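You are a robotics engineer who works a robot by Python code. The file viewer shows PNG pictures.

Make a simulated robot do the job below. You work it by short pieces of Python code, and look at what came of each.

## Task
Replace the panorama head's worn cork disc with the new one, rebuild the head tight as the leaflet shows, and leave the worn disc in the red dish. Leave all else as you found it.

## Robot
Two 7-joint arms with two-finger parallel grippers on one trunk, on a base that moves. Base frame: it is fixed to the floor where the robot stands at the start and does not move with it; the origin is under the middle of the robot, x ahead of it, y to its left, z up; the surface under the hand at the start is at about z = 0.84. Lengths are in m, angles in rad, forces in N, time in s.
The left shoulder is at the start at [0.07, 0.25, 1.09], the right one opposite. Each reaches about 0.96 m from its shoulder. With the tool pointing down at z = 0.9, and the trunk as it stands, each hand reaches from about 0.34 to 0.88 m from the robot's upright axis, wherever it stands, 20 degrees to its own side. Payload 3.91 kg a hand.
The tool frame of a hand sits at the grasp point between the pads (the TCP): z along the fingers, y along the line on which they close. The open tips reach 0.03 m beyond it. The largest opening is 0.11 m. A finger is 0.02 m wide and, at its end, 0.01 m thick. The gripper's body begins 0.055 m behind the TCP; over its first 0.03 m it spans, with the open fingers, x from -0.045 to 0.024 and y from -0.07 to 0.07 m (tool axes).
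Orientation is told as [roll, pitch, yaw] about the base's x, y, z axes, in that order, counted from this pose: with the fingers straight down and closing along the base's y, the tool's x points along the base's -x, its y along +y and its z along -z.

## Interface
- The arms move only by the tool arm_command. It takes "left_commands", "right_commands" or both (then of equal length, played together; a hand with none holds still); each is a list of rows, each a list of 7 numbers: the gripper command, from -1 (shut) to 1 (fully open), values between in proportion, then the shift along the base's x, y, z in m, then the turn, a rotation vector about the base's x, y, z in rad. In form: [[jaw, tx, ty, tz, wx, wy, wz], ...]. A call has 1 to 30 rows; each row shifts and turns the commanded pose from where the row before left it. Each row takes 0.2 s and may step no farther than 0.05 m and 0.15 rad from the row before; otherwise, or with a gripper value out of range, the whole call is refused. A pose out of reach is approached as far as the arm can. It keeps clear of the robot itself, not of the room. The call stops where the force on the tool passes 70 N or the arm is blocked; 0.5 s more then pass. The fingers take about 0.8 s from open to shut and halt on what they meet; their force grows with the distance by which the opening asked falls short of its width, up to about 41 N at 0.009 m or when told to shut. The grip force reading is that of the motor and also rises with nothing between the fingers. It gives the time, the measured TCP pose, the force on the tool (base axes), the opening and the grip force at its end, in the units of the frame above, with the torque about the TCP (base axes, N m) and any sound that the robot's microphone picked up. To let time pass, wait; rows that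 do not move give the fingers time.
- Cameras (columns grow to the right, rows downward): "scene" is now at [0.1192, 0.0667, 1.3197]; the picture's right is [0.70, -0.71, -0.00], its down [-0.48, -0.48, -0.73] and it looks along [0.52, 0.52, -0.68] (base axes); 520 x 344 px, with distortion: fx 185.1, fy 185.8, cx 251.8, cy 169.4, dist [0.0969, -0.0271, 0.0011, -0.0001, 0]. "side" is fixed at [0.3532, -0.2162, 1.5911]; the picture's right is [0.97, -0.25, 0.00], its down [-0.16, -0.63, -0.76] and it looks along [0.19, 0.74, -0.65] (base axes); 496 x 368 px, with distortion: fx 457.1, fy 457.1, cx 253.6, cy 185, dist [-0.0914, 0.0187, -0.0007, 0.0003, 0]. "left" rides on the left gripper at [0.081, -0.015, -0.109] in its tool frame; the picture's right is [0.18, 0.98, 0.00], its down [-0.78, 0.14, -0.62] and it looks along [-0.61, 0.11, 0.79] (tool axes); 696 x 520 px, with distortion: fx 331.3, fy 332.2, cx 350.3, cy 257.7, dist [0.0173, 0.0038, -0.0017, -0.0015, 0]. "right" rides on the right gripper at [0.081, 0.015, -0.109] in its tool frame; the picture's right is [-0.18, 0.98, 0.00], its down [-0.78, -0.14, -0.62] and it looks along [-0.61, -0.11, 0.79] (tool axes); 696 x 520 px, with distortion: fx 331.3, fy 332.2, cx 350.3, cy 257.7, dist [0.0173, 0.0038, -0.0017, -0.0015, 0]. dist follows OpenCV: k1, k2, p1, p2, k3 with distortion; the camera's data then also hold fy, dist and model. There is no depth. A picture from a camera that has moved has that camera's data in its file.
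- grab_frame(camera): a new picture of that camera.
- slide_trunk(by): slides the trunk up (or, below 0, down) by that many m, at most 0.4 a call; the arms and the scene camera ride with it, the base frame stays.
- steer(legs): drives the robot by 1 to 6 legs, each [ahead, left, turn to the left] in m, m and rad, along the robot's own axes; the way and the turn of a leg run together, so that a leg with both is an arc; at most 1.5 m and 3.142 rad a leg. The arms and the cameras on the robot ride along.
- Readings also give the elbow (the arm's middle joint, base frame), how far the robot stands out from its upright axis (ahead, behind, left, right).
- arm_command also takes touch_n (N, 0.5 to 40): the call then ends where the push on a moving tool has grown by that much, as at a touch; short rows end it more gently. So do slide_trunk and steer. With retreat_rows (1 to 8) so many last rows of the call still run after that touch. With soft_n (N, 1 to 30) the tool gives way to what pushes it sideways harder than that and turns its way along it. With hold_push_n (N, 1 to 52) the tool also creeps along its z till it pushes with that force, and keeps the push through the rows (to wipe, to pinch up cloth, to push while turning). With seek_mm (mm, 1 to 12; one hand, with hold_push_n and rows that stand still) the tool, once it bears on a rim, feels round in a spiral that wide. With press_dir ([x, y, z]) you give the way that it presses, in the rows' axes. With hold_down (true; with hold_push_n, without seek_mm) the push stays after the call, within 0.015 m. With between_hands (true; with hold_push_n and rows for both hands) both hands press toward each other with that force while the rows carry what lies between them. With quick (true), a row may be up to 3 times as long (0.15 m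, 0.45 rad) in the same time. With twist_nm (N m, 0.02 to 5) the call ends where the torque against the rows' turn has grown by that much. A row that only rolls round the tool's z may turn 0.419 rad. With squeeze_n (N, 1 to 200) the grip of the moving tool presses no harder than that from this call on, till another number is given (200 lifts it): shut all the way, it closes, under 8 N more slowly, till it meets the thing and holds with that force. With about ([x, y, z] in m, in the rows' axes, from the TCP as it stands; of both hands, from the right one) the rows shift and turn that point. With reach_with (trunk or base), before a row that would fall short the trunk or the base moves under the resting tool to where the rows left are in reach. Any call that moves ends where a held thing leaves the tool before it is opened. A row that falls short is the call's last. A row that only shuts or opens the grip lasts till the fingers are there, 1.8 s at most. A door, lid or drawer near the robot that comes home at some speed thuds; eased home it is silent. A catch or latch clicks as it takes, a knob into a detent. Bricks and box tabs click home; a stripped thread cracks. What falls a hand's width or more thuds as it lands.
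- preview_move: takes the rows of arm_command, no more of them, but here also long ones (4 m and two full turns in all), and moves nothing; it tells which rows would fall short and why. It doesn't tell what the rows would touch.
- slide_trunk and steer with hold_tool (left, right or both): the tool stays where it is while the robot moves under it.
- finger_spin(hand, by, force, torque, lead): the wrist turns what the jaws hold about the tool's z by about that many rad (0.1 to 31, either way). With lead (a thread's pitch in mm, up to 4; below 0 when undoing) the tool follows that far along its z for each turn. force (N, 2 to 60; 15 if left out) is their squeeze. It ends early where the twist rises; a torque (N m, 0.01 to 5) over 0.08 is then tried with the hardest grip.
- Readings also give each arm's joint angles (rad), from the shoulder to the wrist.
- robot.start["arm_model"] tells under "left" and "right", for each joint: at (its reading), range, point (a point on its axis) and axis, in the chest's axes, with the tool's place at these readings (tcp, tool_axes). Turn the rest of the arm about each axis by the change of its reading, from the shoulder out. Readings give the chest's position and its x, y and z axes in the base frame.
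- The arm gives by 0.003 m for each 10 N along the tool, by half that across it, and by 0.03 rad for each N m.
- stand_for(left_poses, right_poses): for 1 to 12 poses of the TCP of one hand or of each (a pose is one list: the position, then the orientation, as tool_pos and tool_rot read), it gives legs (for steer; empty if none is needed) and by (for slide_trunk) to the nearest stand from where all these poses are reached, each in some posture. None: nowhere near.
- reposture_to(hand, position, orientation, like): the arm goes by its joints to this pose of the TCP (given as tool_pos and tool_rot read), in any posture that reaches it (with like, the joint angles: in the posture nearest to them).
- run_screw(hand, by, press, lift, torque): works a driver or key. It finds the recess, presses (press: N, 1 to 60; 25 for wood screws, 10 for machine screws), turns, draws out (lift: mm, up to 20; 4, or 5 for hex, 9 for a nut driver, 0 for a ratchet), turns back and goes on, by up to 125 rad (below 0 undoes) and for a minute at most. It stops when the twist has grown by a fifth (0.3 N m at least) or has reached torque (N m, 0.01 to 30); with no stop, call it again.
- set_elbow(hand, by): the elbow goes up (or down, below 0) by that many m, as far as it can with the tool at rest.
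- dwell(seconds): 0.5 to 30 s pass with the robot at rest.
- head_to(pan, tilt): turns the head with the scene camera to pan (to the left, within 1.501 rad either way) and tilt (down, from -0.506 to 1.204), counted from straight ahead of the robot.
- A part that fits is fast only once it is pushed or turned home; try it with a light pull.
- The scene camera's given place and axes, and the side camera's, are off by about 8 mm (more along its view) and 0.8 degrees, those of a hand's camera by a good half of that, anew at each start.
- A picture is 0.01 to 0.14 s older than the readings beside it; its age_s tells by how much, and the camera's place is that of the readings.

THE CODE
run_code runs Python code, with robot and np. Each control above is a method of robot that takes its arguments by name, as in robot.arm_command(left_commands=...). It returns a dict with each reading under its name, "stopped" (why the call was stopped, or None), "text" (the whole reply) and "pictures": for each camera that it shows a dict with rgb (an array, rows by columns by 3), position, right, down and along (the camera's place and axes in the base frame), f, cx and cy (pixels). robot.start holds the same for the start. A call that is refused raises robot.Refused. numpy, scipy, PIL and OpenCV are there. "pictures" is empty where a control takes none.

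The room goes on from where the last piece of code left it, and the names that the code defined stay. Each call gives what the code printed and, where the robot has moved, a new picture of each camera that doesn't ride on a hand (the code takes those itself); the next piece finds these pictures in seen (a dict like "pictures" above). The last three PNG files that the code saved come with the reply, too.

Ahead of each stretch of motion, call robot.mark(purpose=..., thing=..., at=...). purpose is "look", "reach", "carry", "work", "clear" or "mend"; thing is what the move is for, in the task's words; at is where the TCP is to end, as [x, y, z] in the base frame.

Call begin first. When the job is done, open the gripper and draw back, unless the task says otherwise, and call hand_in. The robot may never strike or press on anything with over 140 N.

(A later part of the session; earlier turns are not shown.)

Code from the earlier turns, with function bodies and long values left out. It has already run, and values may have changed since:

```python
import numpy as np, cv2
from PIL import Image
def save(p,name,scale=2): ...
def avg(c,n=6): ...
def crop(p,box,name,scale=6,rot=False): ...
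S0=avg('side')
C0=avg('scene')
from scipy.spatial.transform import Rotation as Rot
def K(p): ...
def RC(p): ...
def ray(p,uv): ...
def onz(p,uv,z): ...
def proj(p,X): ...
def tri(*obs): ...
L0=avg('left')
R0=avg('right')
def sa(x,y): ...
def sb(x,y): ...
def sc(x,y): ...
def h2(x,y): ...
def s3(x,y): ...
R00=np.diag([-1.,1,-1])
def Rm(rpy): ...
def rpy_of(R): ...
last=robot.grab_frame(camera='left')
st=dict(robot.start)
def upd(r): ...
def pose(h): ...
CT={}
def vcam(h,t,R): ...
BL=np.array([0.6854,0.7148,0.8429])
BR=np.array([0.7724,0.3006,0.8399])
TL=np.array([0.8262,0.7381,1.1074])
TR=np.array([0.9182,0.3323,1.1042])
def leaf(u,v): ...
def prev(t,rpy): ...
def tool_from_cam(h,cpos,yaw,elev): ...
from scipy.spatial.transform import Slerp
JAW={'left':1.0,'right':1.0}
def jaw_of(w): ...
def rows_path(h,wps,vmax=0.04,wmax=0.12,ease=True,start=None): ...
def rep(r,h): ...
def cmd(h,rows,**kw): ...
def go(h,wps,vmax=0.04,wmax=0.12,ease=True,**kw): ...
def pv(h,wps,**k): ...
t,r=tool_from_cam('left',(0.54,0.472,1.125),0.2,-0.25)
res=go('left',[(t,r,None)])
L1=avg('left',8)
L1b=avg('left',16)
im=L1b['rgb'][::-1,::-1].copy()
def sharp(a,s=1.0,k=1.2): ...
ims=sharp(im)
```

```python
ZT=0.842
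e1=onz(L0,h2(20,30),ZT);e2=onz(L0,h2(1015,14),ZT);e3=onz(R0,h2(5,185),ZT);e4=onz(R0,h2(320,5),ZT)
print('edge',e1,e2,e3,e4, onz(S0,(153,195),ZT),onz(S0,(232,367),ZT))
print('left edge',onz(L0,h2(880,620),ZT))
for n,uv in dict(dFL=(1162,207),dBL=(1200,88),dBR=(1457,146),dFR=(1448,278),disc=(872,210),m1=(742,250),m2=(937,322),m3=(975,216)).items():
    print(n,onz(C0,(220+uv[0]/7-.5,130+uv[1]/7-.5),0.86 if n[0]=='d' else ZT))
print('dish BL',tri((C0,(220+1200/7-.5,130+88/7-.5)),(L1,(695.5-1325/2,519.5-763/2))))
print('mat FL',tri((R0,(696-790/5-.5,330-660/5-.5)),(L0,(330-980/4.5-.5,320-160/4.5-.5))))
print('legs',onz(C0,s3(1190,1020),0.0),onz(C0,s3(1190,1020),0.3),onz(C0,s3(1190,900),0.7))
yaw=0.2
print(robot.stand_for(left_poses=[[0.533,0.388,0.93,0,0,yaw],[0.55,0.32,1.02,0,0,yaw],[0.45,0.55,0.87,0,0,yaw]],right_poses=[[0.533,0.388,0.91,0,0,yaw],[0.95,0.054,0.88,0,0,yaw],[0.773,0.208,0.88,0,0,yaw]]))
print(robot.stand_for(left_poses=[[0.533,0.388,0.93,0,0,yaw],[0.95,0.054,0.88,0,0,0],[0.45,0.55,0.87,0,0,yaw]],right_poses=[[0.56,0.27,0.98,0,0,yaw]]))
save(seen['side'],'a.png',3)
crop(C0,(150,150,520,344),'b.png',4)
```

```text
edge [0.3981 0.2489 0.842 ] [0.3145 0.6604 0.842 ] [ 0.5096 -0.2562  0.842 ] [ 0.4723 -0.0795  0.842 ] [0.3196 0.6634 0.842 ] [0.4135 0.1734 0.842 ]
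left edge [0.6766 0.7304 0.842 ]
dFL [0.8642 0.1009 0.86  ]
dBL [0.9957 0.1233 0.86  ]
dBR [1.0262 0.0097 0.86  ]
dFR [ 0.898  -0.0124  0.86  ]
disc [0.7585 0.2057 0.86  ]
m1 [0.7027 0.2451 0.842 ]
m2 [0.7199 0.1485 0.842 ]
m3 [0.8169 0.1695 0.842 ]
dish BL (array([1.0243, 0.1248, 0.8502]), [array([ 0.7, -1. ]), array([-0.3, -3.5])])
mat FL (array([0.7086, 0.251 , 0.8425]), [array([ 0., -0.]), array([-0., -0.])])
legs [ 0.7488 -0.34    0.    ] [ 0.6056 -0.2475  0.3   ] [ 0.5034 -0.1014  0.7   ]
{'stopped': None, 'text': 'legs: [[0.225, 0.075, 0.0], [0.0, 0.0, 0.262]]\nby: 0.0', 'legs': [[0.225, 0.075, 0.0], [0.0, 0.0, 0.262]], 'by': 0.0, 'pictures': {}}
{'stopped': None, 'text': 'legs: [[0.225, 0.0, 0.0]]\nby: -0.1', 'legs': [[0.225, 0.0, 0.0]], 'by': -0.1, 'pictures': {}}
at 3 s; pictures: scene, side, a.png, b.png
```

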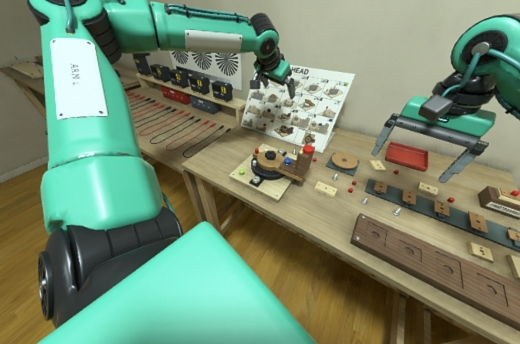

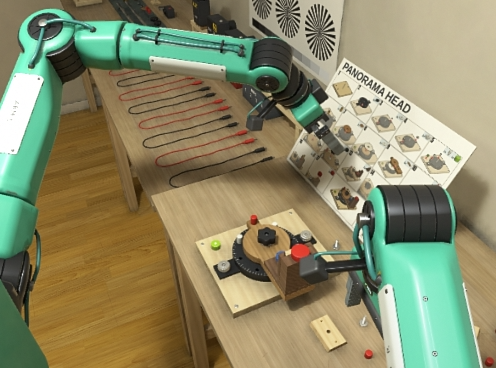

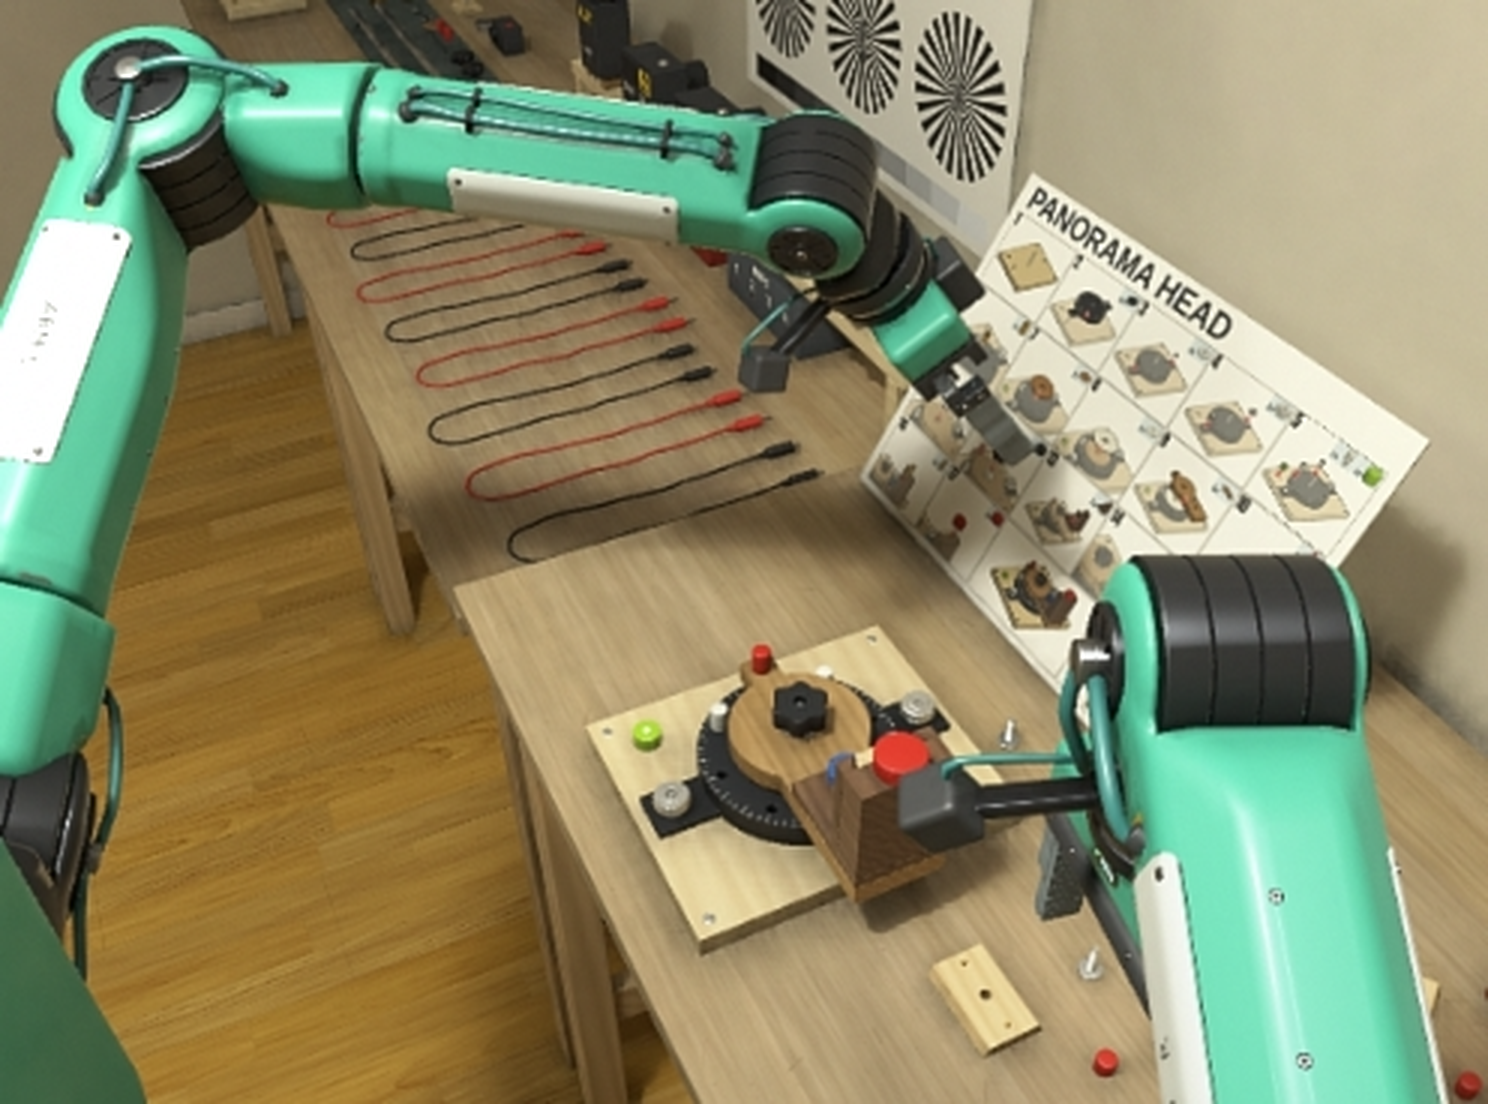

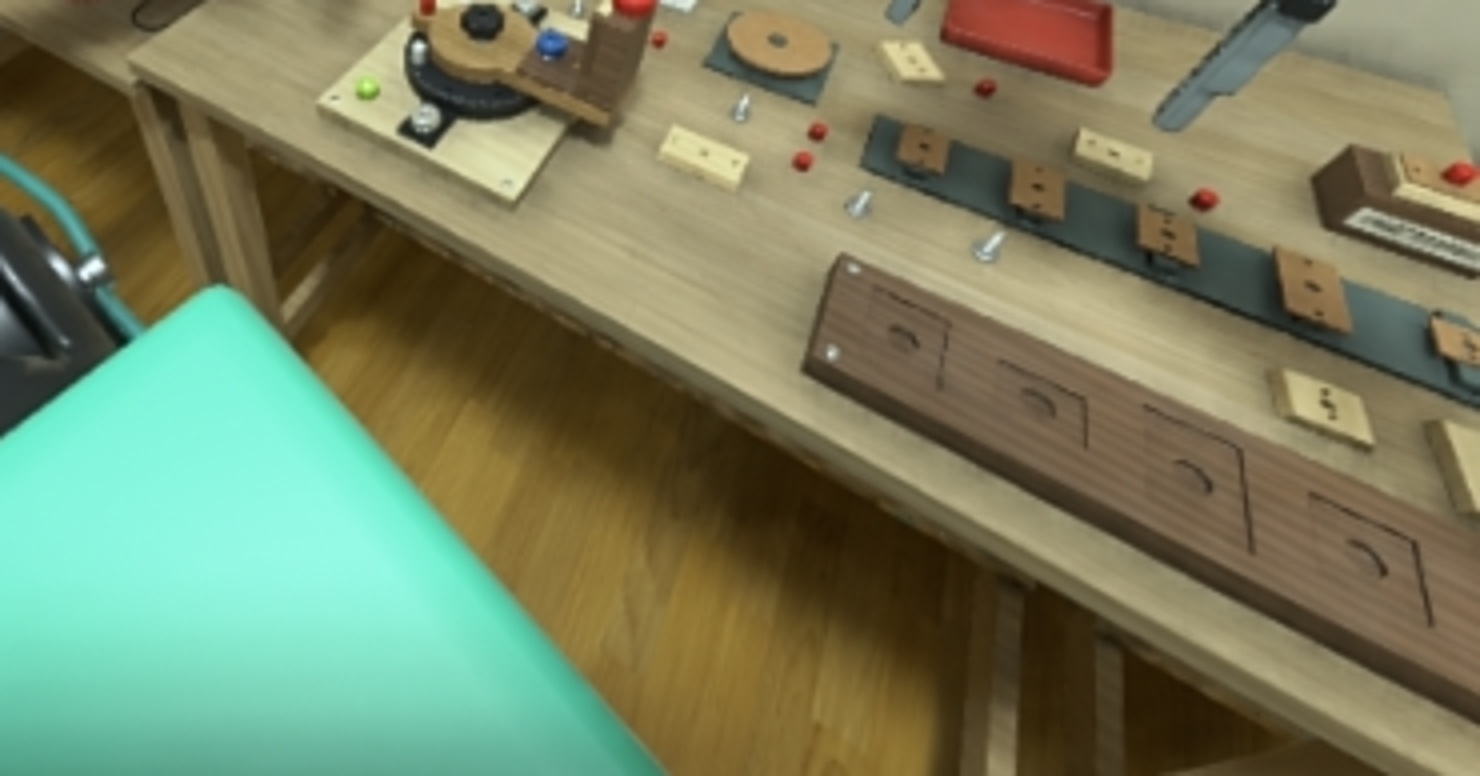

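```python
from scipy.optimize import least_squares
AM=robot.start['arm_model']
def fk(h,q,all_=False):
    m=AM[h];R=np.eye(3);t=np.zeros(3);pts=[]
    for i in range(7):
        p=np.array(m['point'][i]);a=np.array(m['axis'][i]);a=a/np.linalg.norm(a)
        pts.append(R@p+t)
        Ri=Rot.from_rotvec(a*(q[i]-m['at'][i])).as_matrix()
        t=R@(p-Ri@p)+t;R=R@Ri
    out=(R@np.array(m['tcp'])+t,R@np.array(m['tool_axes']).T)
    return out+(np.array(pts),) if all_ else out
def ik(h,pos,rpy,stand,q0=None):
    x,y,hd,z=stand;Rc=Rot.from_euler('z',hd).as_matrix();c=np.array([x,y,z])
    p=Rc.T@(np.array(pos)-c);R=Rc.T@Rm(rpy)
    rg=np.array(AM[h]['range']);mid=rg.mean(1);hw=(rg[:,1]-rg[:,0])/2
    q0=np.array(st[h+'_joint angles'] if q0 is None else q0)
    def f(q):
        t,Rr=fk(h,q);return np.r_[(t-p)*100,Rot.from_matrix(Rr@R.T).as_rotvec()*30,0.1*((q-mid)/hw)**3,0.02*(q-q0)]
    s=least_squares(f,np.clip(q0,rg[:,0]+.01,rg[:,1]-.01),bounds=(rg[:,0],rg[:,1]))
    t,Rr,pts=fk(h,s.x,True)
    return s.x.round(2),round(np.linalg.norm(t-p),4),(Rc@pts[3]+c).round(2),round(float(np.min(hw-abs(s.x-mid))),2)
t,R=pose('left');print('cam in tool',R.T@(L1['position']-t),RC(L1)@R)
Y=0.2
for stand in [(0.15,0.10,0.2,1.09),(0.15,0.10,0.2,1.19),(0.16,0.06,0.2,1.17)]:
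    print(stand)
    for h,n,p,yw in [('left','above',(0.533,0.388,1.02),Y),('left','knob',(0.533,0.388,0.935),Y),('left','park',(0.46,0.54,0.875),Y),('left','upr-',(0.56,0.27,0.96),Y-1.57),('left','upr+',(0.56,0.27,0.96),Y+1.57),
        ('left','hold-',(0.48,0.62,1.03),Y-1.57),('left','hold+',(0.48,0.62,1.03),Y+1.57),
        ('right','wait',(0.575,0.058,1.0745),0),('right','head',(0.533,0.388,0.91),Y),('right','headup',(0.533,0.388,1.0),Y),('right','new',(0.765,0.208,0.88),Y),('right','dish',(0.96,0.055,0.88),Y),('right','upr+',(0.56,0.27,0.96),Y+1.57)]:
        print('  ',h,n,*ik(h,p,[0,0,yw],stand))
```

```text
cam in tool [ 0.0805 -0.0137 -0.1082] [[ 0.1768  0.9842 -0.001 ]
 [-0.776   0.1388 -0.6154]
 [-0.6056  0.1096  0.7882]]
(0.15, 0.1, 0.2, 1.09)
   left above [-0.7   2.35  0.91  2.2   2.07 -1.28  1.13] 0.0 [0.3  0.66 1.31] 0.22
   left knob [-0.84  2.38  0.82  2.25  1.88 -1.12  1.21] 0.0 [0.34 0.66 1.28] 0.19
   left park [-0.5   1.99  0.23  2.31  1.66 -1.1   0.87] 0.0 [0.19 0.73 1.23] 0.2
   left upr- [-1.15  2.57  1.29  2.14  1.85 -1.34 -0.09] 0.0038 [0.44 0.62 1.23] 0.0
   left upr+ [-1.12  2.57  1.24  2.13  1.88 -1.3   3.  ] 0.0075 [0.43 0.62 1.24] 0.0
   left hold- [-0.08  1.99  0.17  2.06  1.98 -1.45 -1.05] 0.0 [0.12 0.72 1.26] 0.45
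   left hold+ [-0.06  2.04  0.12  2.06  2.02 -1.4   2.07] 0.0 [0.12 0.71 1.27] 0.45
   right wait [ 2.12  0.68 -1.67  2.14 -1.07  1.56 -1.5 ] 0.0 [ 0.58 -0.31  1.26] 0.37
   right head [ 1.73 -0.18 -1.7   1.52 -1.4   1.43 -1.47] 0.0 [0.62 0.03 1.15] 0.22
   right headup [ 1.92 -0.18 -1.66  1.48 -1.21  1.46 -1.52] 0.0 [0.61 0.03 1.22] 0.22
   right new [ 1.65  0.28 -1.74  1.44 -1.47  1.43 -1.99] 0.0 [ 0.66 -0.15  1.12] 0.57
   right dish [ 1.58  0.33 -1.67  0.83 -1.5   1.51 -2.64] 0.0 [ 0.66 -0.17  1.09] 0.36
   right upr+ [ 1.55  0.11 -1.4   1.82 -1.55  1.74 -3.  ] 0.0001 [ 0.66 -0.08  1.09] 0.0
(0.15, 0.1, 0.2, 1.19)
   left above [-0.87  2.38  0.8   2.25  1.84 -1.09  1.23] 0.0 [0.35 0.66 1.38] 0.18
   left knob [-1.04  2.44  0.72  2.23  1.62 -0.95  1.34] 0.0 [0.39 0.65 1.34] 0.11
   left park [-0.84  2.1   0.23  2.25  1.43 -0.84  1.02] 0.0 [0.26 0.73 1.31] 0.26
   left upr- [-1.15  2.57  1.01  2.2   1.69 -1.06 -0.07] 0.0284 [0.44 0.62 1.32] 0.0
   left upr+ [-1.15  2.57  1.01  2.17  1.72 -1.06  3.  ] 0.0291 [0.44 0.62 1.32] 0.0
   left hold- [-0.24  1.92  0.11  2.12  1.8  -1.28 -0.99] 0.0 [0.14 0.73 1.32] 0.39
   left hold+ [-0.23  1.96  0.07  2.12  1.82 -1.23  2.14] 0.0 [0.15 0.73 1.34] 0.39
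   right wait [ 1.92  0.69 -1.72  2.24 -1.31  1.47 -1.43] 0.0 [ 0.61 -0.31  1.3 ] 0.27
   right head [ 1.49 -0.19 -1.74  1.49 -1.63  1.41 -1.46] 0.0 [0.63 0.03 1.16] 0.22
   right headup [ 1.7  -0.18 -1.7   1.52 -1.43  1.42 -1.46] 0.0 [0.63 0.03 1.24] 0.22
   right new [ 1.47  0.26 -1.74  1.39 -1.63  1.36 -2.  ] 0.0 [ 0.66 -0.14  1.15] 0.64
   right dish [ 1.43  0.3  -1.64  0.76 -1.59  1.4  -2.67] 0.0 [ 0.66 -0.15  1.13] 0.33
   right upr+ [ 1.61  0.12 -1.72  1.83 -1.57  1.43 -3.  ] 0.0003 [ 0.66 -0.08  1.2 ] 0.0
(0.16, 0.06, 0.2, 1.17)
   left above [-0.75  2.29  0.71  2.26  1.88 -1.13  1.11] 0.0 [0.31 0.64 1.36] 0.26
   left knob [-0.92  2.34  0.63  2.26  1.67 -0.97  1.21] 0.0 [0.35 0.64 1.33] 0.23
   left park [-0.64  1.95  0.12  2.23  1.49 -0.96  0.83] 0.0 [0.2  0.7  1.28] 0.29
   left upr- [-1.1   2.57  0.97  2.2   1.73 -1.09 -0.11] 0.0 [0.44 0.58 1.32] 0.0
   left upr+ [-1.09  2.57  0.96  2.19  1.75 -1.07  3.  ] 0.0027 [0.44 0.58 1.32] 0.0
   left hold- [-0.05  1.91 -0.06  2.06  1.83 -1.33 -1.12] 0.0 [0.13 0.69 1.3 ] 0.46
   left hold+ [-0.05  1.96 -0.08  2.06  1.87 -1.28  2.01] 0.0 [0.13 0.68 1.32] 0.46
   right wait [ 1.97  0.57 -1.71  2.19 -1.25  1.45 -1.37] 0.0 [ 0.63 -0.31  1.3 ] 0.33
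   right head [ 1.52 -0.29 -1.71  1.37 -1.59  1.44 -1.48] 0.0 [0.62 0.03 1.15] 0.11
   right headup [ 1.73 -0.28 -1.68  1.38 -1.39  1.45 -1.49] 0.0 [0.62 0.03 1.23] 0.12
   right new [ 1.5   0.17 -1.74  1.34 -1.6   1.38 -1.97] 0.0 [ 0.67 -0.14  1.14] 0.58
   right dish [ 1.46  0.25 -1.65  0.77 -1.57  1.42 -2.62] 0.0 [ 0.67 -0.17  1.12] 0.39
   right upr+ [ 1.66  0.02 -1.71  1.74 -1.5   1.42 -3.  ] 0.0 [ 0.66 -0.08  1.2 ] 0.0
at 3 s; pictures: none, as the robot has not moved
```

```python
print(st['left_joint angles'],st['left_elbow'],st['chest position'],st['stands out'])
for stand in [(0.0,0.0,0.0,1.09),(0.15,0.05,0.2,1.09),(0.13,0.05,0.25,1.09),(0.17,0.02,0.1,1.09)]:
    print(stand)
    for h,n,p,yw in [('left','knob',(0.533,0.388,0.935),Y),('left','park',(0.46,0.54,0.875),Y),('left','upr-',(0.56,0.27,0.96),Y-1.57),('left','new',(0.765,0.208,0.88),Y),('left','dish',(0.96,0.055,0.88),0),
        ('right','head',(0.533,0.388,0.91),Y),('right','dish',(0.96,0.055,0.88),Y),('right','upr+',(0.56,0.27,0.96),Y+1.57),('right','upr-',(0.56,0.27,0.96),Y-1.57)]:
        print('  ',h,n,*ik(h,p,[0,0,yw],stand), *(ik(h,p,[0,0,yw],stand,q0=[1.8,0.6,-1.8,1.9,1.6,-1.5,1.0]) if h=='left' else ()))
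```

```text
[-0.522, 2.131, 0.529, 1.663, 1.632, -0.925, 0.532] [0.1948, 0.5823, 1.2723] [0.0039, 0.0023, 1.091] [0.695, 0.29, 0.668, 0.35]
(0.0, 0.0, 0.0, 1.09)
   left knob [-0.73  2.19  0.53  1.88  1.94 -1.18  0.8 ] 0.0 [0.24 0.57 1.26] 0.38 [ 1.72  1.18 -1.68  1.88  1.64 -1.59  0.9 ] 0.0 [0.24 0.61 1.12] 0.42
   left park [-0.35  1.86  0.06  1.87  1.76 -1.21  0.52] 0.0 [0.12 0.63 1.19] 0.65 [ 1.31  1.52 -1.38  1.87  1.54 -1.52  0.55] 0.0 [0.11 0.65 1.09] 0.49
   left upr- [-0.89  2.38  0.8   1.84  1.99 -1.22 -0.55] 0.0 [0.31 0.51 1.27] 0.19 [ 1.81  0.91 -1.73  1.84  1.72 -1.56 -0.45] 0.0 [0.32 0.55 1.15] 0.45
   left new [-1.15  2.57  0.87  1.41  2.01 -1.05  0.83] 0.0797 [0.39 0.45 1.22] 0.0 [ 1.57  0.41 -1.64  0.97  1.61 -1.52  0.76] 0.0 [0.44 0.39 1.09] 0.49
   left dish [-1.15  2.57  0.95  1.41  1.97 -0.85  0.67] 0.2705 [0.39 0.45 1.22] 0.0 [ 1.52 -0.16 -1.26  0.1   1.24 -1.35  0.27] 0.1035 [0.46 0.16 1.08] 0.07
   right head [ 1.58 -0.4  -1.57  1.   -1.57  1.42 -1.94] 0.0768 [ 0.43 -0.08  1.1 ] 0.0
   right dish [ 1.54 -0.28 -1.57  0.1  -1.6   1.29 -2.95] 0.1263 [ 0.44 -0.12  1.08] 0.05
   right upr+ [ 1.74 -0.24 -1.63  1.36 -1.57  1.43 -3.  ] 0.0755 [ 0.44 -0.14  1.15] 0.0
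   right upr- [ 1.69 -0.4  -1.57  0.85 -1.46  1.6  -0.52] 0.0023 [ 0.42 -0.08  1.13] 0.0
(0.15, 0.05, 0.2, 1.09)
   left knob [-0.76  2.28  0.7   2.22  1.88 -1.13  1.07] 0.0 [0.3  0.63 1.28] 0.28 [ 1.78  1.06 -1.71  2.22  1.68 -1.54  1.16] 0.0 [0.3  0.68 1.13] 0.29
   left park [-0.35  1.9   0.08  2.23  1.66 -1.16  0.71] 0.0 [0.15 0.69 1.21] 0.29 [ 1.32  1.51 -1.4   2.23  1.52 -1.52  0.72] 0.0 [0.13 0.7  1.08] 0.29
   left upr- [-0.94  2.53  1.02  2.16  1.94 -1.18 -0.25] 0.0 [0.39 0.57 1.28] 0.04 [ 1.86  0.72 -1.73  2.16  1.78 -1.48 -0.16] 0.0 [0.41 0.61 1.18] 0.36
   left new [-1.15  2.57  1.04  1.81  1.85 -1.03  1.09] 0.1062 [0.44 0.57 1.22] 0.0 [ 1.62  0.32 -1.71  1.43  1.64 -1.46  1.11] 0.0 [0.52 0.49 1.11] 0.55
   left dish [-1.15  2.57  1.09  1.74  1.86 -0.82  0.85] 0.2988 [0.44 0.57 1.22] 0.0 [ 1.54 -0.4  -1.57  0.21  1.55 -1.45  0.41] 0.0453 [0.55 0.21 1.08] 0.0
   right head [ 1.7  -0.3  -1.68  1.33 -1.41  1.46 -1.53] 0.0 [0.6  0.03 1.14] 0.1
   right dish [ 1.57  0.21 -1.66  0.72 -1.51  1.52 -2.64] 0.0 [ 0.67 -0.17  1.09] 0.36
   right upr+ [ 1.55 -0.01 -1.4   1.69 -1.57  1.74 -3.  ] 0.0037 [ 0.65 -0.08  1.09] 0.0
   right upr- [ 1.87 -0.   -1.71  1.68 -1.28  1.4   0.06] 0.0 [ 0.64 -0.09  1.21] 0.4
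(0.13, 0.05, 0.25, 1.09)
   left knob [-0.85  2.37  0.79  2.13  1.9  -1.13  1.03] 0.0 [0.29 0.62 1.28] 0.2 [ 1.79  0.95 -1.73  2.13  1.69 -1.52  1.12] 0.0 [0.29 0.67 1.14] 0.39
   left park [-0.6   2.04  0.3   2.15  1.74 -1.08  0.7 ] 0.0 [0.16 0.68 1.24] 0.36 [ 1.46  1.38 -1.53  2.15  1.52 -1.53  0.72] 0.0 [0.13 0.71 1.08] 0.36
   left upr- [-1.07  2.57  1.16  2.06  1.89 -1.28 -0.27] 0.0 [0.38 0.58 1.25] 0.0 [ 1.85  0.63 -1.73  2.06  1.78 -1.47 -0.22] 0.0 [0.39 0.6  1.18] 0.46
   left new [-1.15  2.57  1.06  1.81  1.85 -0.99  1.05] 0.1375 [0.39 0.58 1.22] 0.0 [ 1.61  0.21 -1.69  1.29  1.64 -1.47  1.03] 0.0 [0.5  0.47 1.11] 0.54
   left dish [-1.15  2.57  1.11  1.75  1.85 -0.79  0.82] 0.3347 [0.39 0.58 1.22] 0.0 [ 1.54 -0.4  -1.57  0.28  1.55 -1.4   0.43] 0.0695 [0.53 0.23 1.08] 0.0
   right head [ 1.7  -0.24 -1.69  1.33 -1.41  1.46 -1.54] 0.0 [0.6  0.03 1.14] 0.17
   right dish [ 1.56  0.25 -1.65  0.66 -1.51  1.52 -2.68] 0.0 [ 0.66 -0.16  1.09] 0.32
   right upr+ [ 1.56  0.06 -1.41  1.7  -1.57  1.74 -3.  ] 0.0063 [ 0.65 -0.08  1.09] 0.0
   right upr- [ 1.86  0.07 -1.73  1.68 -1.29  1.41  0.04] 0.0 [ 0.63 -0.09  1.2 ] 0.47
(0.17, 0.02, 0.1, 1.09)
   left knob [-0.49  2.07  0.42  2.33  1.82 -1.19  1.03] 0.0 [0.29 0.63 1.26] 0.19 [ 1.71  1.32 -1.61  2.33  1.66 -1.61  1.1 ] 0.0 [0.29 0.67 1.11] 0.19
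   left park [-0.68  1.25  0.76  2.26  1.41 -1.77  0.56] 0.0 [0.11 0.65 0.99] 0.24 [ 0.95  1.8  -1.13  2.26  1.57 -1.36  0.59] 0.0 [0.12 0.66 1.14] 0.25
   left upr- [-0.77  2.34  0.83  2.3   1.93 -1.16 -0.25] 0.0 [0.39 0.57 1.29] 0.22 [ 1.87  0.96 -1.72  2.3   1.76 -1.53 -0.15] 0.0 [0.41 0.61 1.16] 0.22
   left new [-1.15  2.57  0.97  1.76  1.87 -1.1   1.12] 0.0394 [0.51 0.51 1.22] 0.0 [ 1.64  0.55 -1.72  1.63  1.62 -1.45  1.17] 0.0 [0.54 0.5  1.11] 0.56
   left dish [-1.15  2.57  1.04  1.66  1.89 -0.9   0.85] 0.2232 [0.51 0.51 1.22] 0.0 [ 1.53 -0.33 -1.4   0.11  1.38 -1.54  0.34] 0.0065 [0.6  0.16 1.08] 0.07
   right head [ 1.59 -0.4  -1.57  1.29 -1.55  1.51 -1.55] 0.0272 [ 0.6  -0.01  1.1 ] 0.0
   right dish [ 1.56 -0.02 -1.63  0.54 -1.53  1.53 -2.68] 0.0 [ 0.66 -0.16  1.08] 0.32
   right upr+ [ 1.58 -0.19 -1.43  1.58 -1.57  1.71 -3.  ] 0.0095 [ 0.64 -0.09  1.1 ] 0.0
   right upr- [ 1.86 -0.19 -1.68  1.54 -1.28  1.42  0.02] 0.0 [ 0.62 -0.09  1.2 ] 0.21
at 3 s; pictures: none, as the robot has not moved
```

```python
q1,*_=ik('left',(0.533,0.388,1.05),[0,0,Y],(0,0,0,1.09),q0=[1.8,0.6,-1.8,1.9,1.6,-1.5,1.0]);print(q1,_)
q0=np.array(st['left_joint angles']);c=np.array(st['chest position'])
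nL=np.array([-0.857,-0.180,0.484])
for s in np.linspace(0,1,11):
    t,R,pts=fk('left',q0+(q1-q0)*s,True);tip=t+c+R[:,2]*.03
    print(round(s,1),(t+c).round(3),rpy_of(R).round(2),(pts[3]+c).round(2),round((tip-leaf(.5,.5))@nL,3))
```

```text
[ 2.03  1.13 -1.76  1.8   1.81 -1.74  0.88] [np.float64(0.0), array([0.24, 0.6 , 1.17]), 0.26]
0.0 [0.662 0.495 1.099] [ 0.14 -0.65 -0.03] [0.19 0.58 1.28] 0.156
0.1 [0.607 0.574 1.105] [ 0.06 -0.62  0.21] [0.14 0.61 1.26] 0.193
0.2 [0.556 0.624 1.087] [-0.05 -0.56  0.41] [0.09 0.62 1.23] 0.22
0.3 [0.521 0.642 1.054] [-0.16 -0.46  0.56] [0.07 0.64 1.19] 0.232
0.4 [0.505 0.632 1.017] [-0.25 -0.34  0.62] [0.06 0.65 1.15] 0.231
0.5 [0.506 0.599 0.987] [-0.31 -0.23  0.62] [0.07 0.65 1.11] 0.223
0.6 [0.518 0.552 0.973] [-0.34 -0.13  0.55] [0.1  0.65 1.09] 0.217
0.7 [0.531 0.5   0.974] [-0.33 -0.07  0.46] [0.14 0.64 1.08] 0.218
0.8 [0.541 0.451 0.991] [-0.27 -0.03  0.35] [0.18 0.63 1.09] 0.228
0.9 [0.544 0.413 1.018] [-0.16 -0.01  0.26] [0.22 0.62 1.13] 0.246
1.0 [0.539 0.392 1.054] [-0.   -0.01  0.21] [0.24 0.6  1.17] 0.272
at 3 s; pictures: none, as the robot has not moved
```

```python
def ik_fix(h,pos,rpy,stand,idx,val,q0):
    x,y,hd,z=stand;Rc=Rot.from_euler('z',hd).as_matrix();c=np.array([x,y,z])
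    p=Rc.T@(np.array(pos)-c);R=Rc.T@Rm(rpy);rg=np.array(AM[h]['range'])
    def f(q):
        t,Rr=fk(h,q);return np.r_[(t-p)*100,Rot.from_matrix(Rr@R.T).as_rotvec()*30,10*(q[idx]-val)]
    return least_squares(f,q0,bounds=(rg[:,0],rg[:,1])).x
for zz in (1.05,1.07):
  for v in (1.5,1.7,1.9,2.1,2.3):
    qq=ik_fix('left',(0.533,0.388,zz),[0,0,Y],(0.003,0.002,0,1.091),0,v,q1)
    path=np.array([fk('left',q0+(qq-q0)*s)[0]+c for s in np.linspace(0,1,21)])
    print(zz,qq.round(2),'minz',path[:,2].min().round(3),'maxy',path[:,1].max().round(3),path[path[:,2].argmin()].round(3))
```

```text
1.05 [ 1.5   1.1  -1.09  1.82  1.65 -1.99  0.93] minz 0.987 maxy 0.629 [0.514 0.523 0.987]
1.05 [ 1.7   1.13 -1.35  1.82  1.72 -1.89  0.92] minz 0.982 maxy 0.633 [0.512 0.54  0.982]
1.05 [ 1.9   1.14 -1.6   1.82  1.78 -1.8   0.9 ] minz 0.975 maxy 0.637 [0.518 0.531 0.975]
1.05 [ 2.1   1.13 -1.86  1.82  1.84 -1.71  0.88] minz 0.967 maxy 0.641 [0.526 0.516 0.967]
1.05 [ 2.3   1.09 -2.12  1.82  1.91 -1.61  0.85] minz 0.955 maxy 0.643 [0.529 0.522 0.955]
1.07 [ 1.54  1.09 -1.09  1.8   1.67 -2.01  0.93] minz 0.997 maxy 0.63 [0.51  0.546 0.997]
1.07 [ 1.7   1.11 -1.29  1.79  1.73 -1.94  0.92] minz 0.993 maxy 0.634 [0.513 0.542 0.993]
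1.07 [ 1.9   1.13 -1.55  1.79  1.79 -1.85  0.9 ] minz 0.986 maxy 0.638 [0.519 0.533 0.986]
1.07 [ 2.1   1.12 -1.81  1.79  1.85 -1.75  0.88] minz 0.977 maxy 0.642 [0.519 0.545 0.977]
1.07 [ 2.3   1.08 -2.07  1.79  1.92 -1.66  0.84] minz 0.965 maxy 0.644 [0.53  0.525 0.965]
at 3 s; pictures: none, as the robot has not moved
```

```python
qq=ik_fix('left',(0.533,0.388,1.06),[0,0,Y],(0.003,0.002,0,1.091),0,1.8,q1);print(qq)
robot.mark(purpose='reach',thing='star knob',at=[0.533,0.388,1.06])
try:
    r=upd(robot.reposture_to(hand='left',position=[0.533,0.388,1.06],orientation=[0,0,Y],like=list(map(float,qq))));rep(r,'left');print(r['left_joint angles'],r['left_elbow'],r['stands out'])
except robot.Refused as e: print(e)
L2=avg('left',8);t,R=pose('left');L2['tcp']=(t,R);print(R.T@(L2['position']-t))
crop(L2,(0,0,696,520),'a.png',2,True)
crop(L2,(150,0,480,300),'b.png',4.5,True)
```

```text
[ 1.8     1.13   -1.4494  1.8056  1.7525 -1.8668  0.9092]
t 8.5 stop None | pos [0.5332, 0.3879, 1.0613] rot [0.001, -0.001, 0.2] F [-0.9, -0.5, 0.4] T [-0.04, 0.01, 0.01] w 0.1098 gf 0.0
[1.772, 1.129, -1.388, 1.82, 1.747, -1.899, 0.929] [0.2543, 0.6051, 1.1279] [0.623, 0.29, 0.682, 0.349]
[ 0.0808 -0.0146 -0.1081]
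at 9 s; pictures: scene, side, a.png, b.png
```

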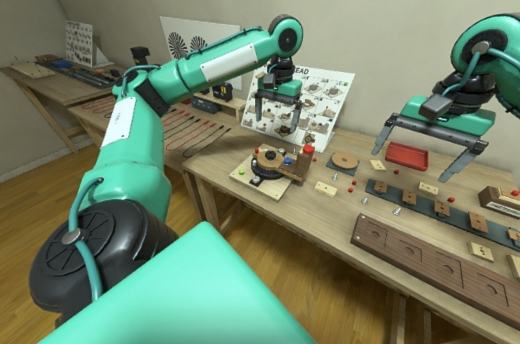

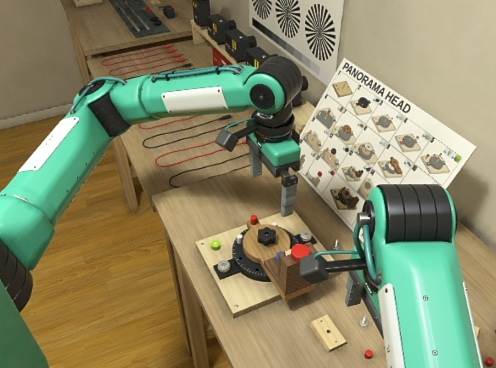

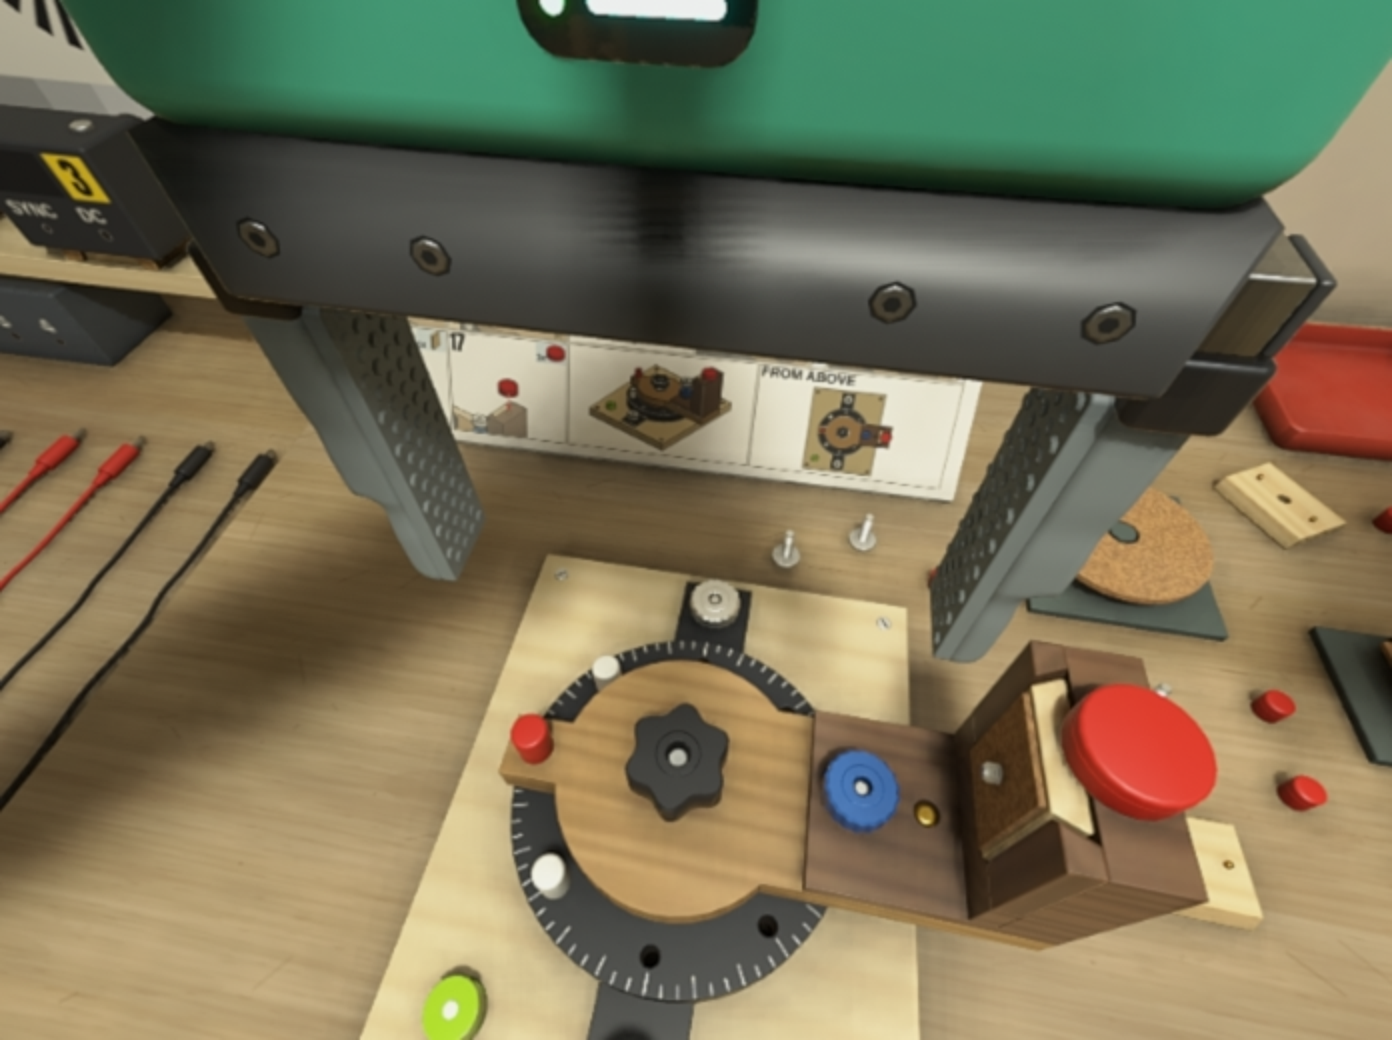

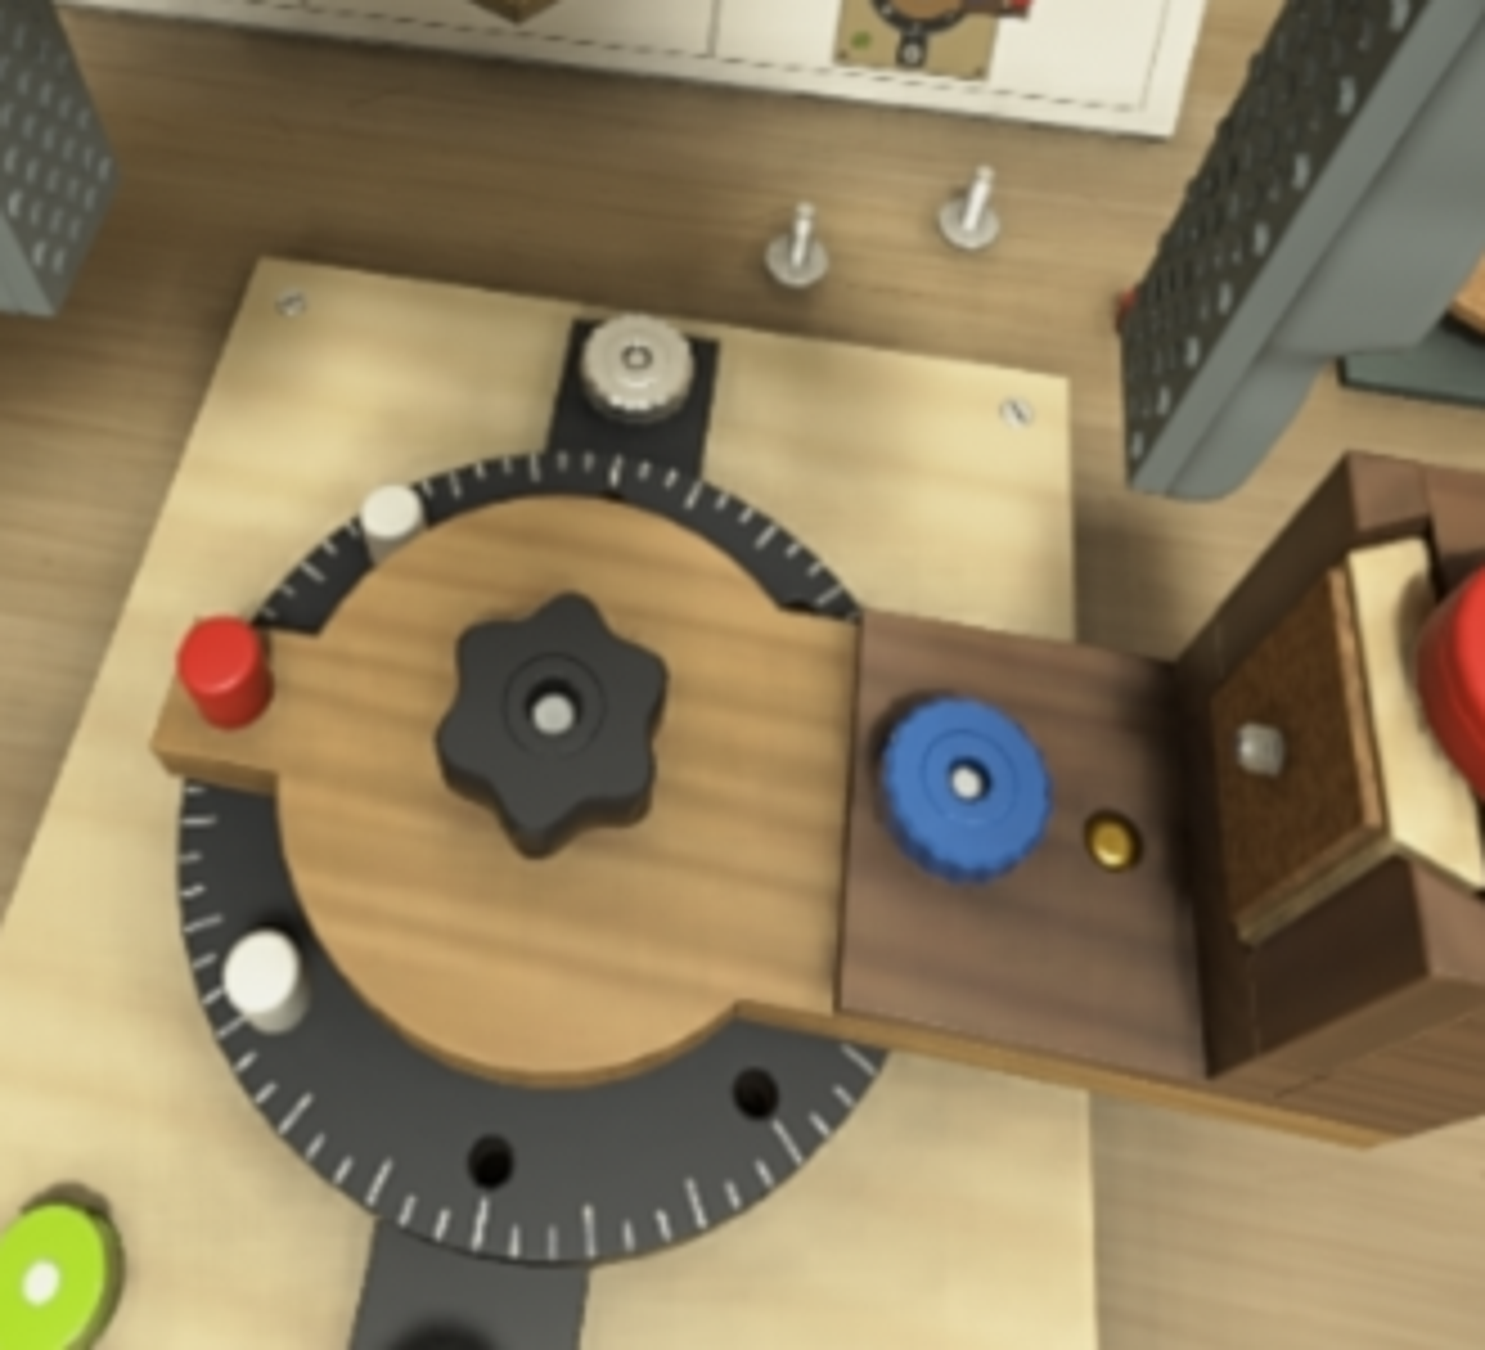

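```python
print('chest corner',onz(C0,(205,222),1.2),onz(C0,(205,222),1.15))
robot.mark(purpose='reach',thing='star knob',at=[0.533,0.388,1.06])
r=upd(robot.steer(legs=[[0.155,0.084,0.21]],hold_tool='both'));print(r['text'])
L3=avg('left',8);t,R=pose('left');L3['tcp']=(t,R);print(R.T@(L3['position']-t))
crop(L3,(150,0,480,300),'b.png',4.5,True)
```

```text
chest corner [0.148  0.1427 1.2   ] [0.16   0.1745 1.15  ]
time: 12.7
left_tool_pos: [0.5329, 0.3834, 1.0617]
left_tool_rot: [0.001, -0.003, 0.197]
left_force: [-0.3, 0.5, -0.1]
left_wrist_torque: [-0.01, 0.0, 0.01]
left_grip_width: 0.1098
left_gripper_force: 0.1
left_joint angles: [1.819, 0.871, -1.361, 2.147, 1.925, -1.812, 1.326]
left_elbow: [0.36, 0.6979, 1.1565]
right_tool_pos: [0.5728, 0.055, 1.0751]
right_tool_rot: [0.0, -0.001, -0.002]
right_force: [0.4, -0.1, 0.5]
right_wrist_torque: [0.0, -0.01, 0.03]
right_grip_width: 0.1098
right_gripper_force: 0.0
right_joint angles: [1.639, 0.627, -1.093, 2.155, -1.222, 1.963, -1.323]
right_elbow: [0.6349, -0.2791, 1.119]
trunk travel left (down, up): [-0.522, 0.418]
robot x, y, heading: [0.1437, 0.0951, 0.208]
stands out: [0.486, 0.29, 0.618, 0.551]
chest position: [0.1467, 0.0983, 1.0864]
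chest axes: [[0.9791, 0.2035, -0.0033], [-0.2035, 0.9791, -0.0003], [0.0031, 0.001, 1.0]]
head pan, tilt: [0.778, 0.742]
[ 0.0802 -0.0157 -0.1077]
at 13 s; pictures: scene, side, b.png
```

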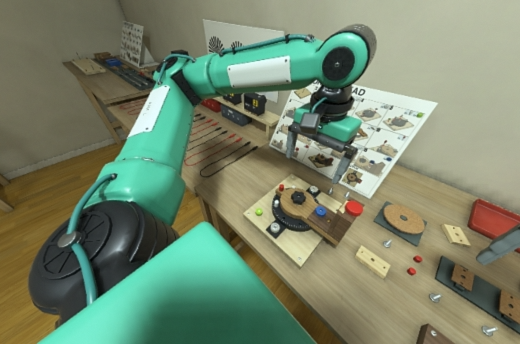

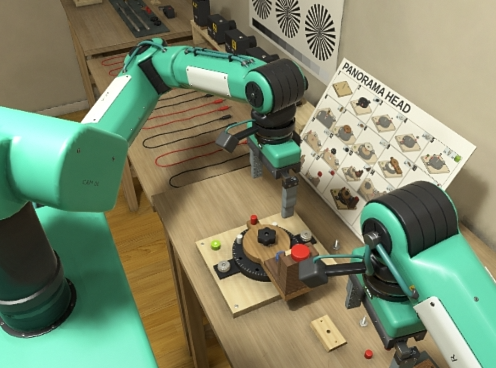

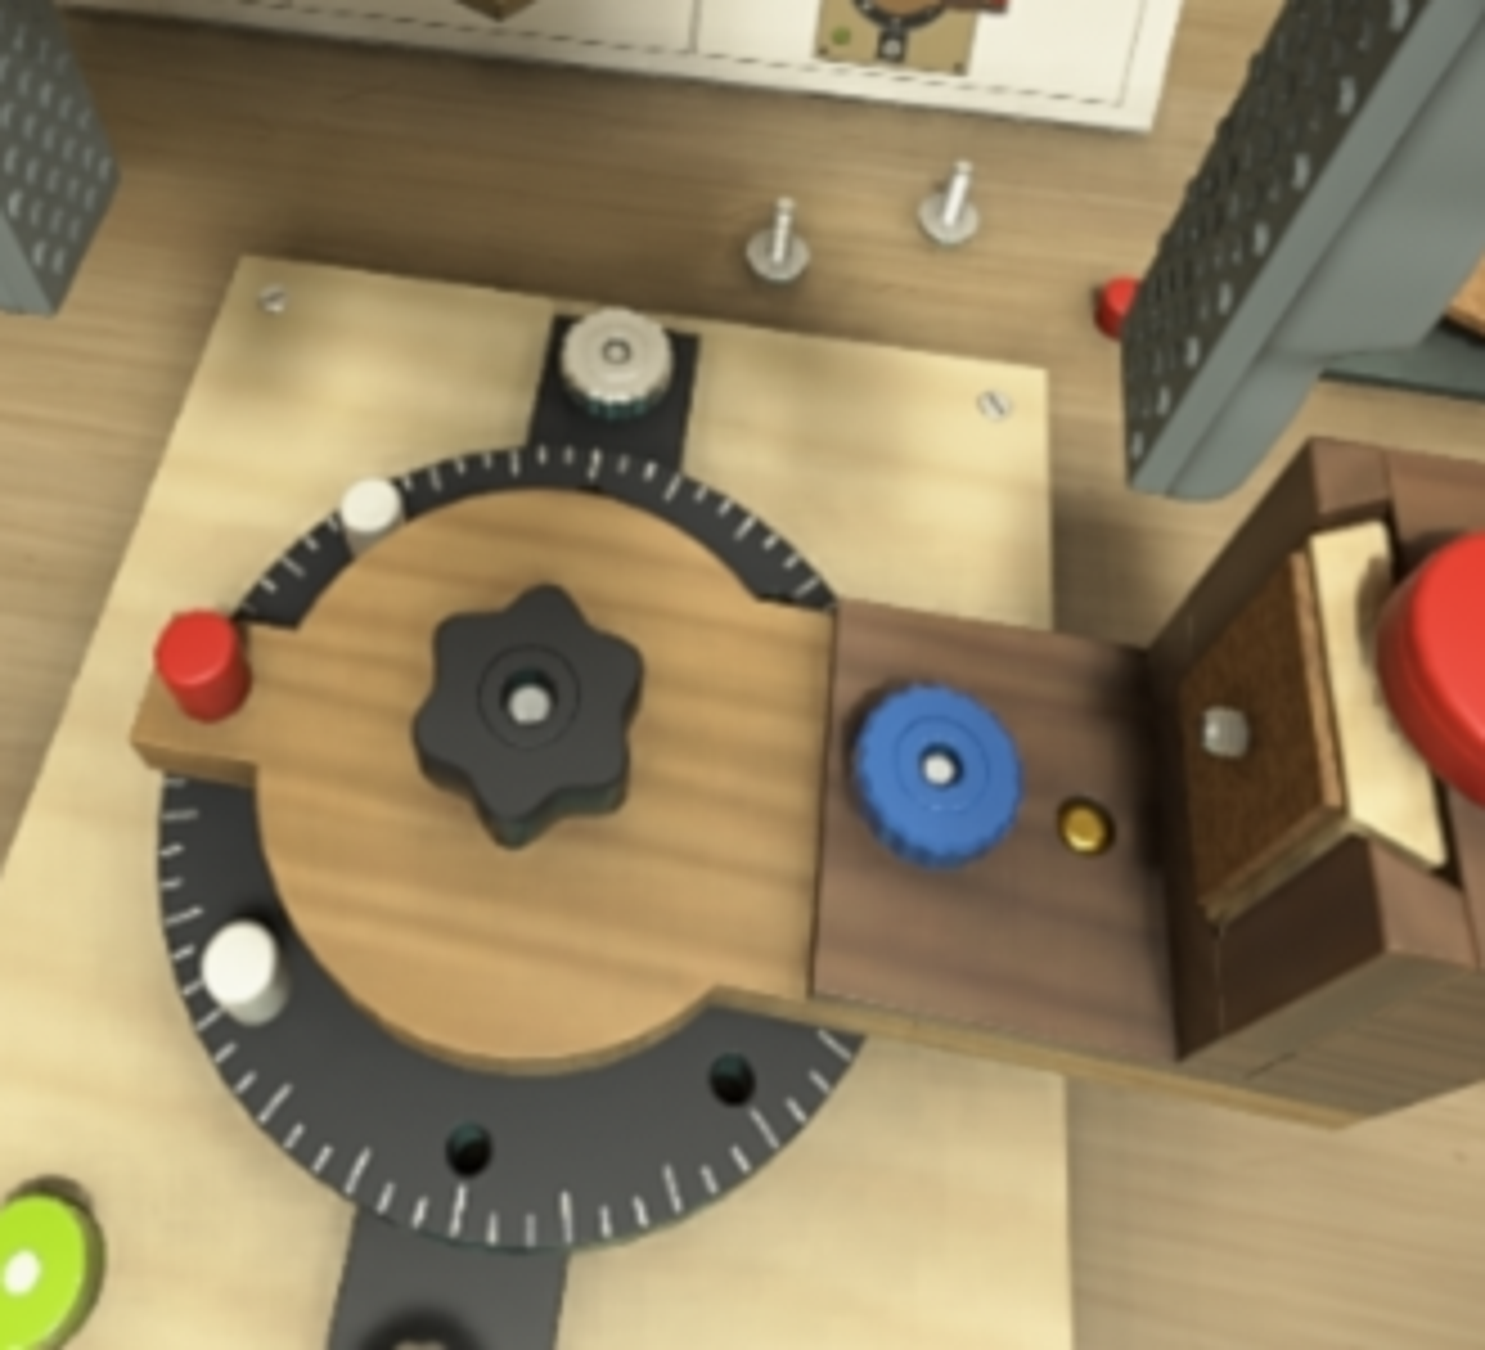

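```python
def up(p): return p['rgb'][::-1,::-1]
def U(x,y): return (695-x,519-y)   # upright pixel -> raw pixel
def view(p,box,name,s=8,pts=None,grid=10,lines=None,shp=True):
    """crop of the upright picture with a pixel grid; pts raw pixels"""
    a=np.ascontiguousarray(up(p) if p['rgb'].shape[0]==520 else p['rgb']); fl=p['rgb'].shape[0]==520
    if shp: a=sharp(a,1.0,0.7)
    x0,y0,x1,y1=box
    b=cv2.resize(a[y0:y1,x0:x1],None,fx=s,fy=s,interpolation=cv2.INTER_CUBIC)
    f=lambda q:(((695-q[0] if fl else q[0])-x0+.5)*s-.5,((519-q[1] if fl else q[1])-y0+.5)*s-.5)
    if grid:
        for x in range(-(-x0//grid)*grid,x1,grid):
            X=int((x-x0+.5)*s);cv2.line(b,(X,0),(X,10),(255,255,0),1);cv2.putText(b,str(x),(X-12,24),0,.42,(255,255,0),1)
        for y in range(-(-y0//grid)*grid,y1,grid):
            X=int((y-y0+.5)*s);cv2.line(b,(0,X),(10,X),(255,255,0),1);cv2.putText(b,str(y),(12,X+4),0,.42,(255,255,0),1)
    for q in (pts if pts is not None else []):
        cv2.drawMarker(b,tuple(int(round(v)) for v in f(q)),(0,255,255),cv2.MARKER_CROSS,12,1)
    for ln in (lines or []):
        cv2.polylines(b,[(np.array([f(q) for q in ln])*16).astype(np.int32)],False,(0,255,255),1,cv2.LINE_AA,4)
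    if name: Image.fromarray(b).save(name)
    return b
NOM={'left':(np.array([0.081,-0.015,-0.109]),CT['left'][1]),'right':(np.array([0.081,0.015,-0.109]),CT['right'][1])}
def toolcam(h,mount=None):
    m=mount or NOM[h];p=dict(L0);p['position']=m[0];p['right'],p['down'],p['along']=m[1];return p
tc=toolcam('left')
tips=[[x,y,z] for y in(-.0549,.0549) for x in(-.01,.01) for z in (0.03,0.0)]
pp=proj(tc,tips);print([(t_,(np.array([695,519])-q).round(1)) for t_,q in zip(tips,pp)])
a=view(L3,(170,210,260,300),None,8,pp);b=view(L3,(445,250,535,340),None,8,pp)
pr=proj(toolcam('right'),tips)
c_=view(R0,(150,250,240,340),None,8,pr);d=view(R0,(430,210,520,300),None,8,pr)
Image.fromarray(np.vstack([np.hstack([a,b]),np.hstack([c_,d])])).save('a.png')
```

```text
[([-0.01, -0.0549, 0.03], array([460.1, 304.3])), ([-0.01, -0.0549, 0.0], array([480.1, 266.7])), ([0.01, -0.0549, 0.03], array([461.8, 342.9])), ([0.01, -0.0549, 0.0], array([483.9, 308.8])), ([-0.01, 0.0549, 0.03], array([243.8, 271.6])), ([-0.01, 0.0549, 0.0], array([227.7, 231.9])), ([0.01, 0.0549, 0.03], array([228.7, 304.6])), ([0.01, 0.0549, 0.0], array([208.6, 267.1]))]
at 13 s; pictures: a.png
```

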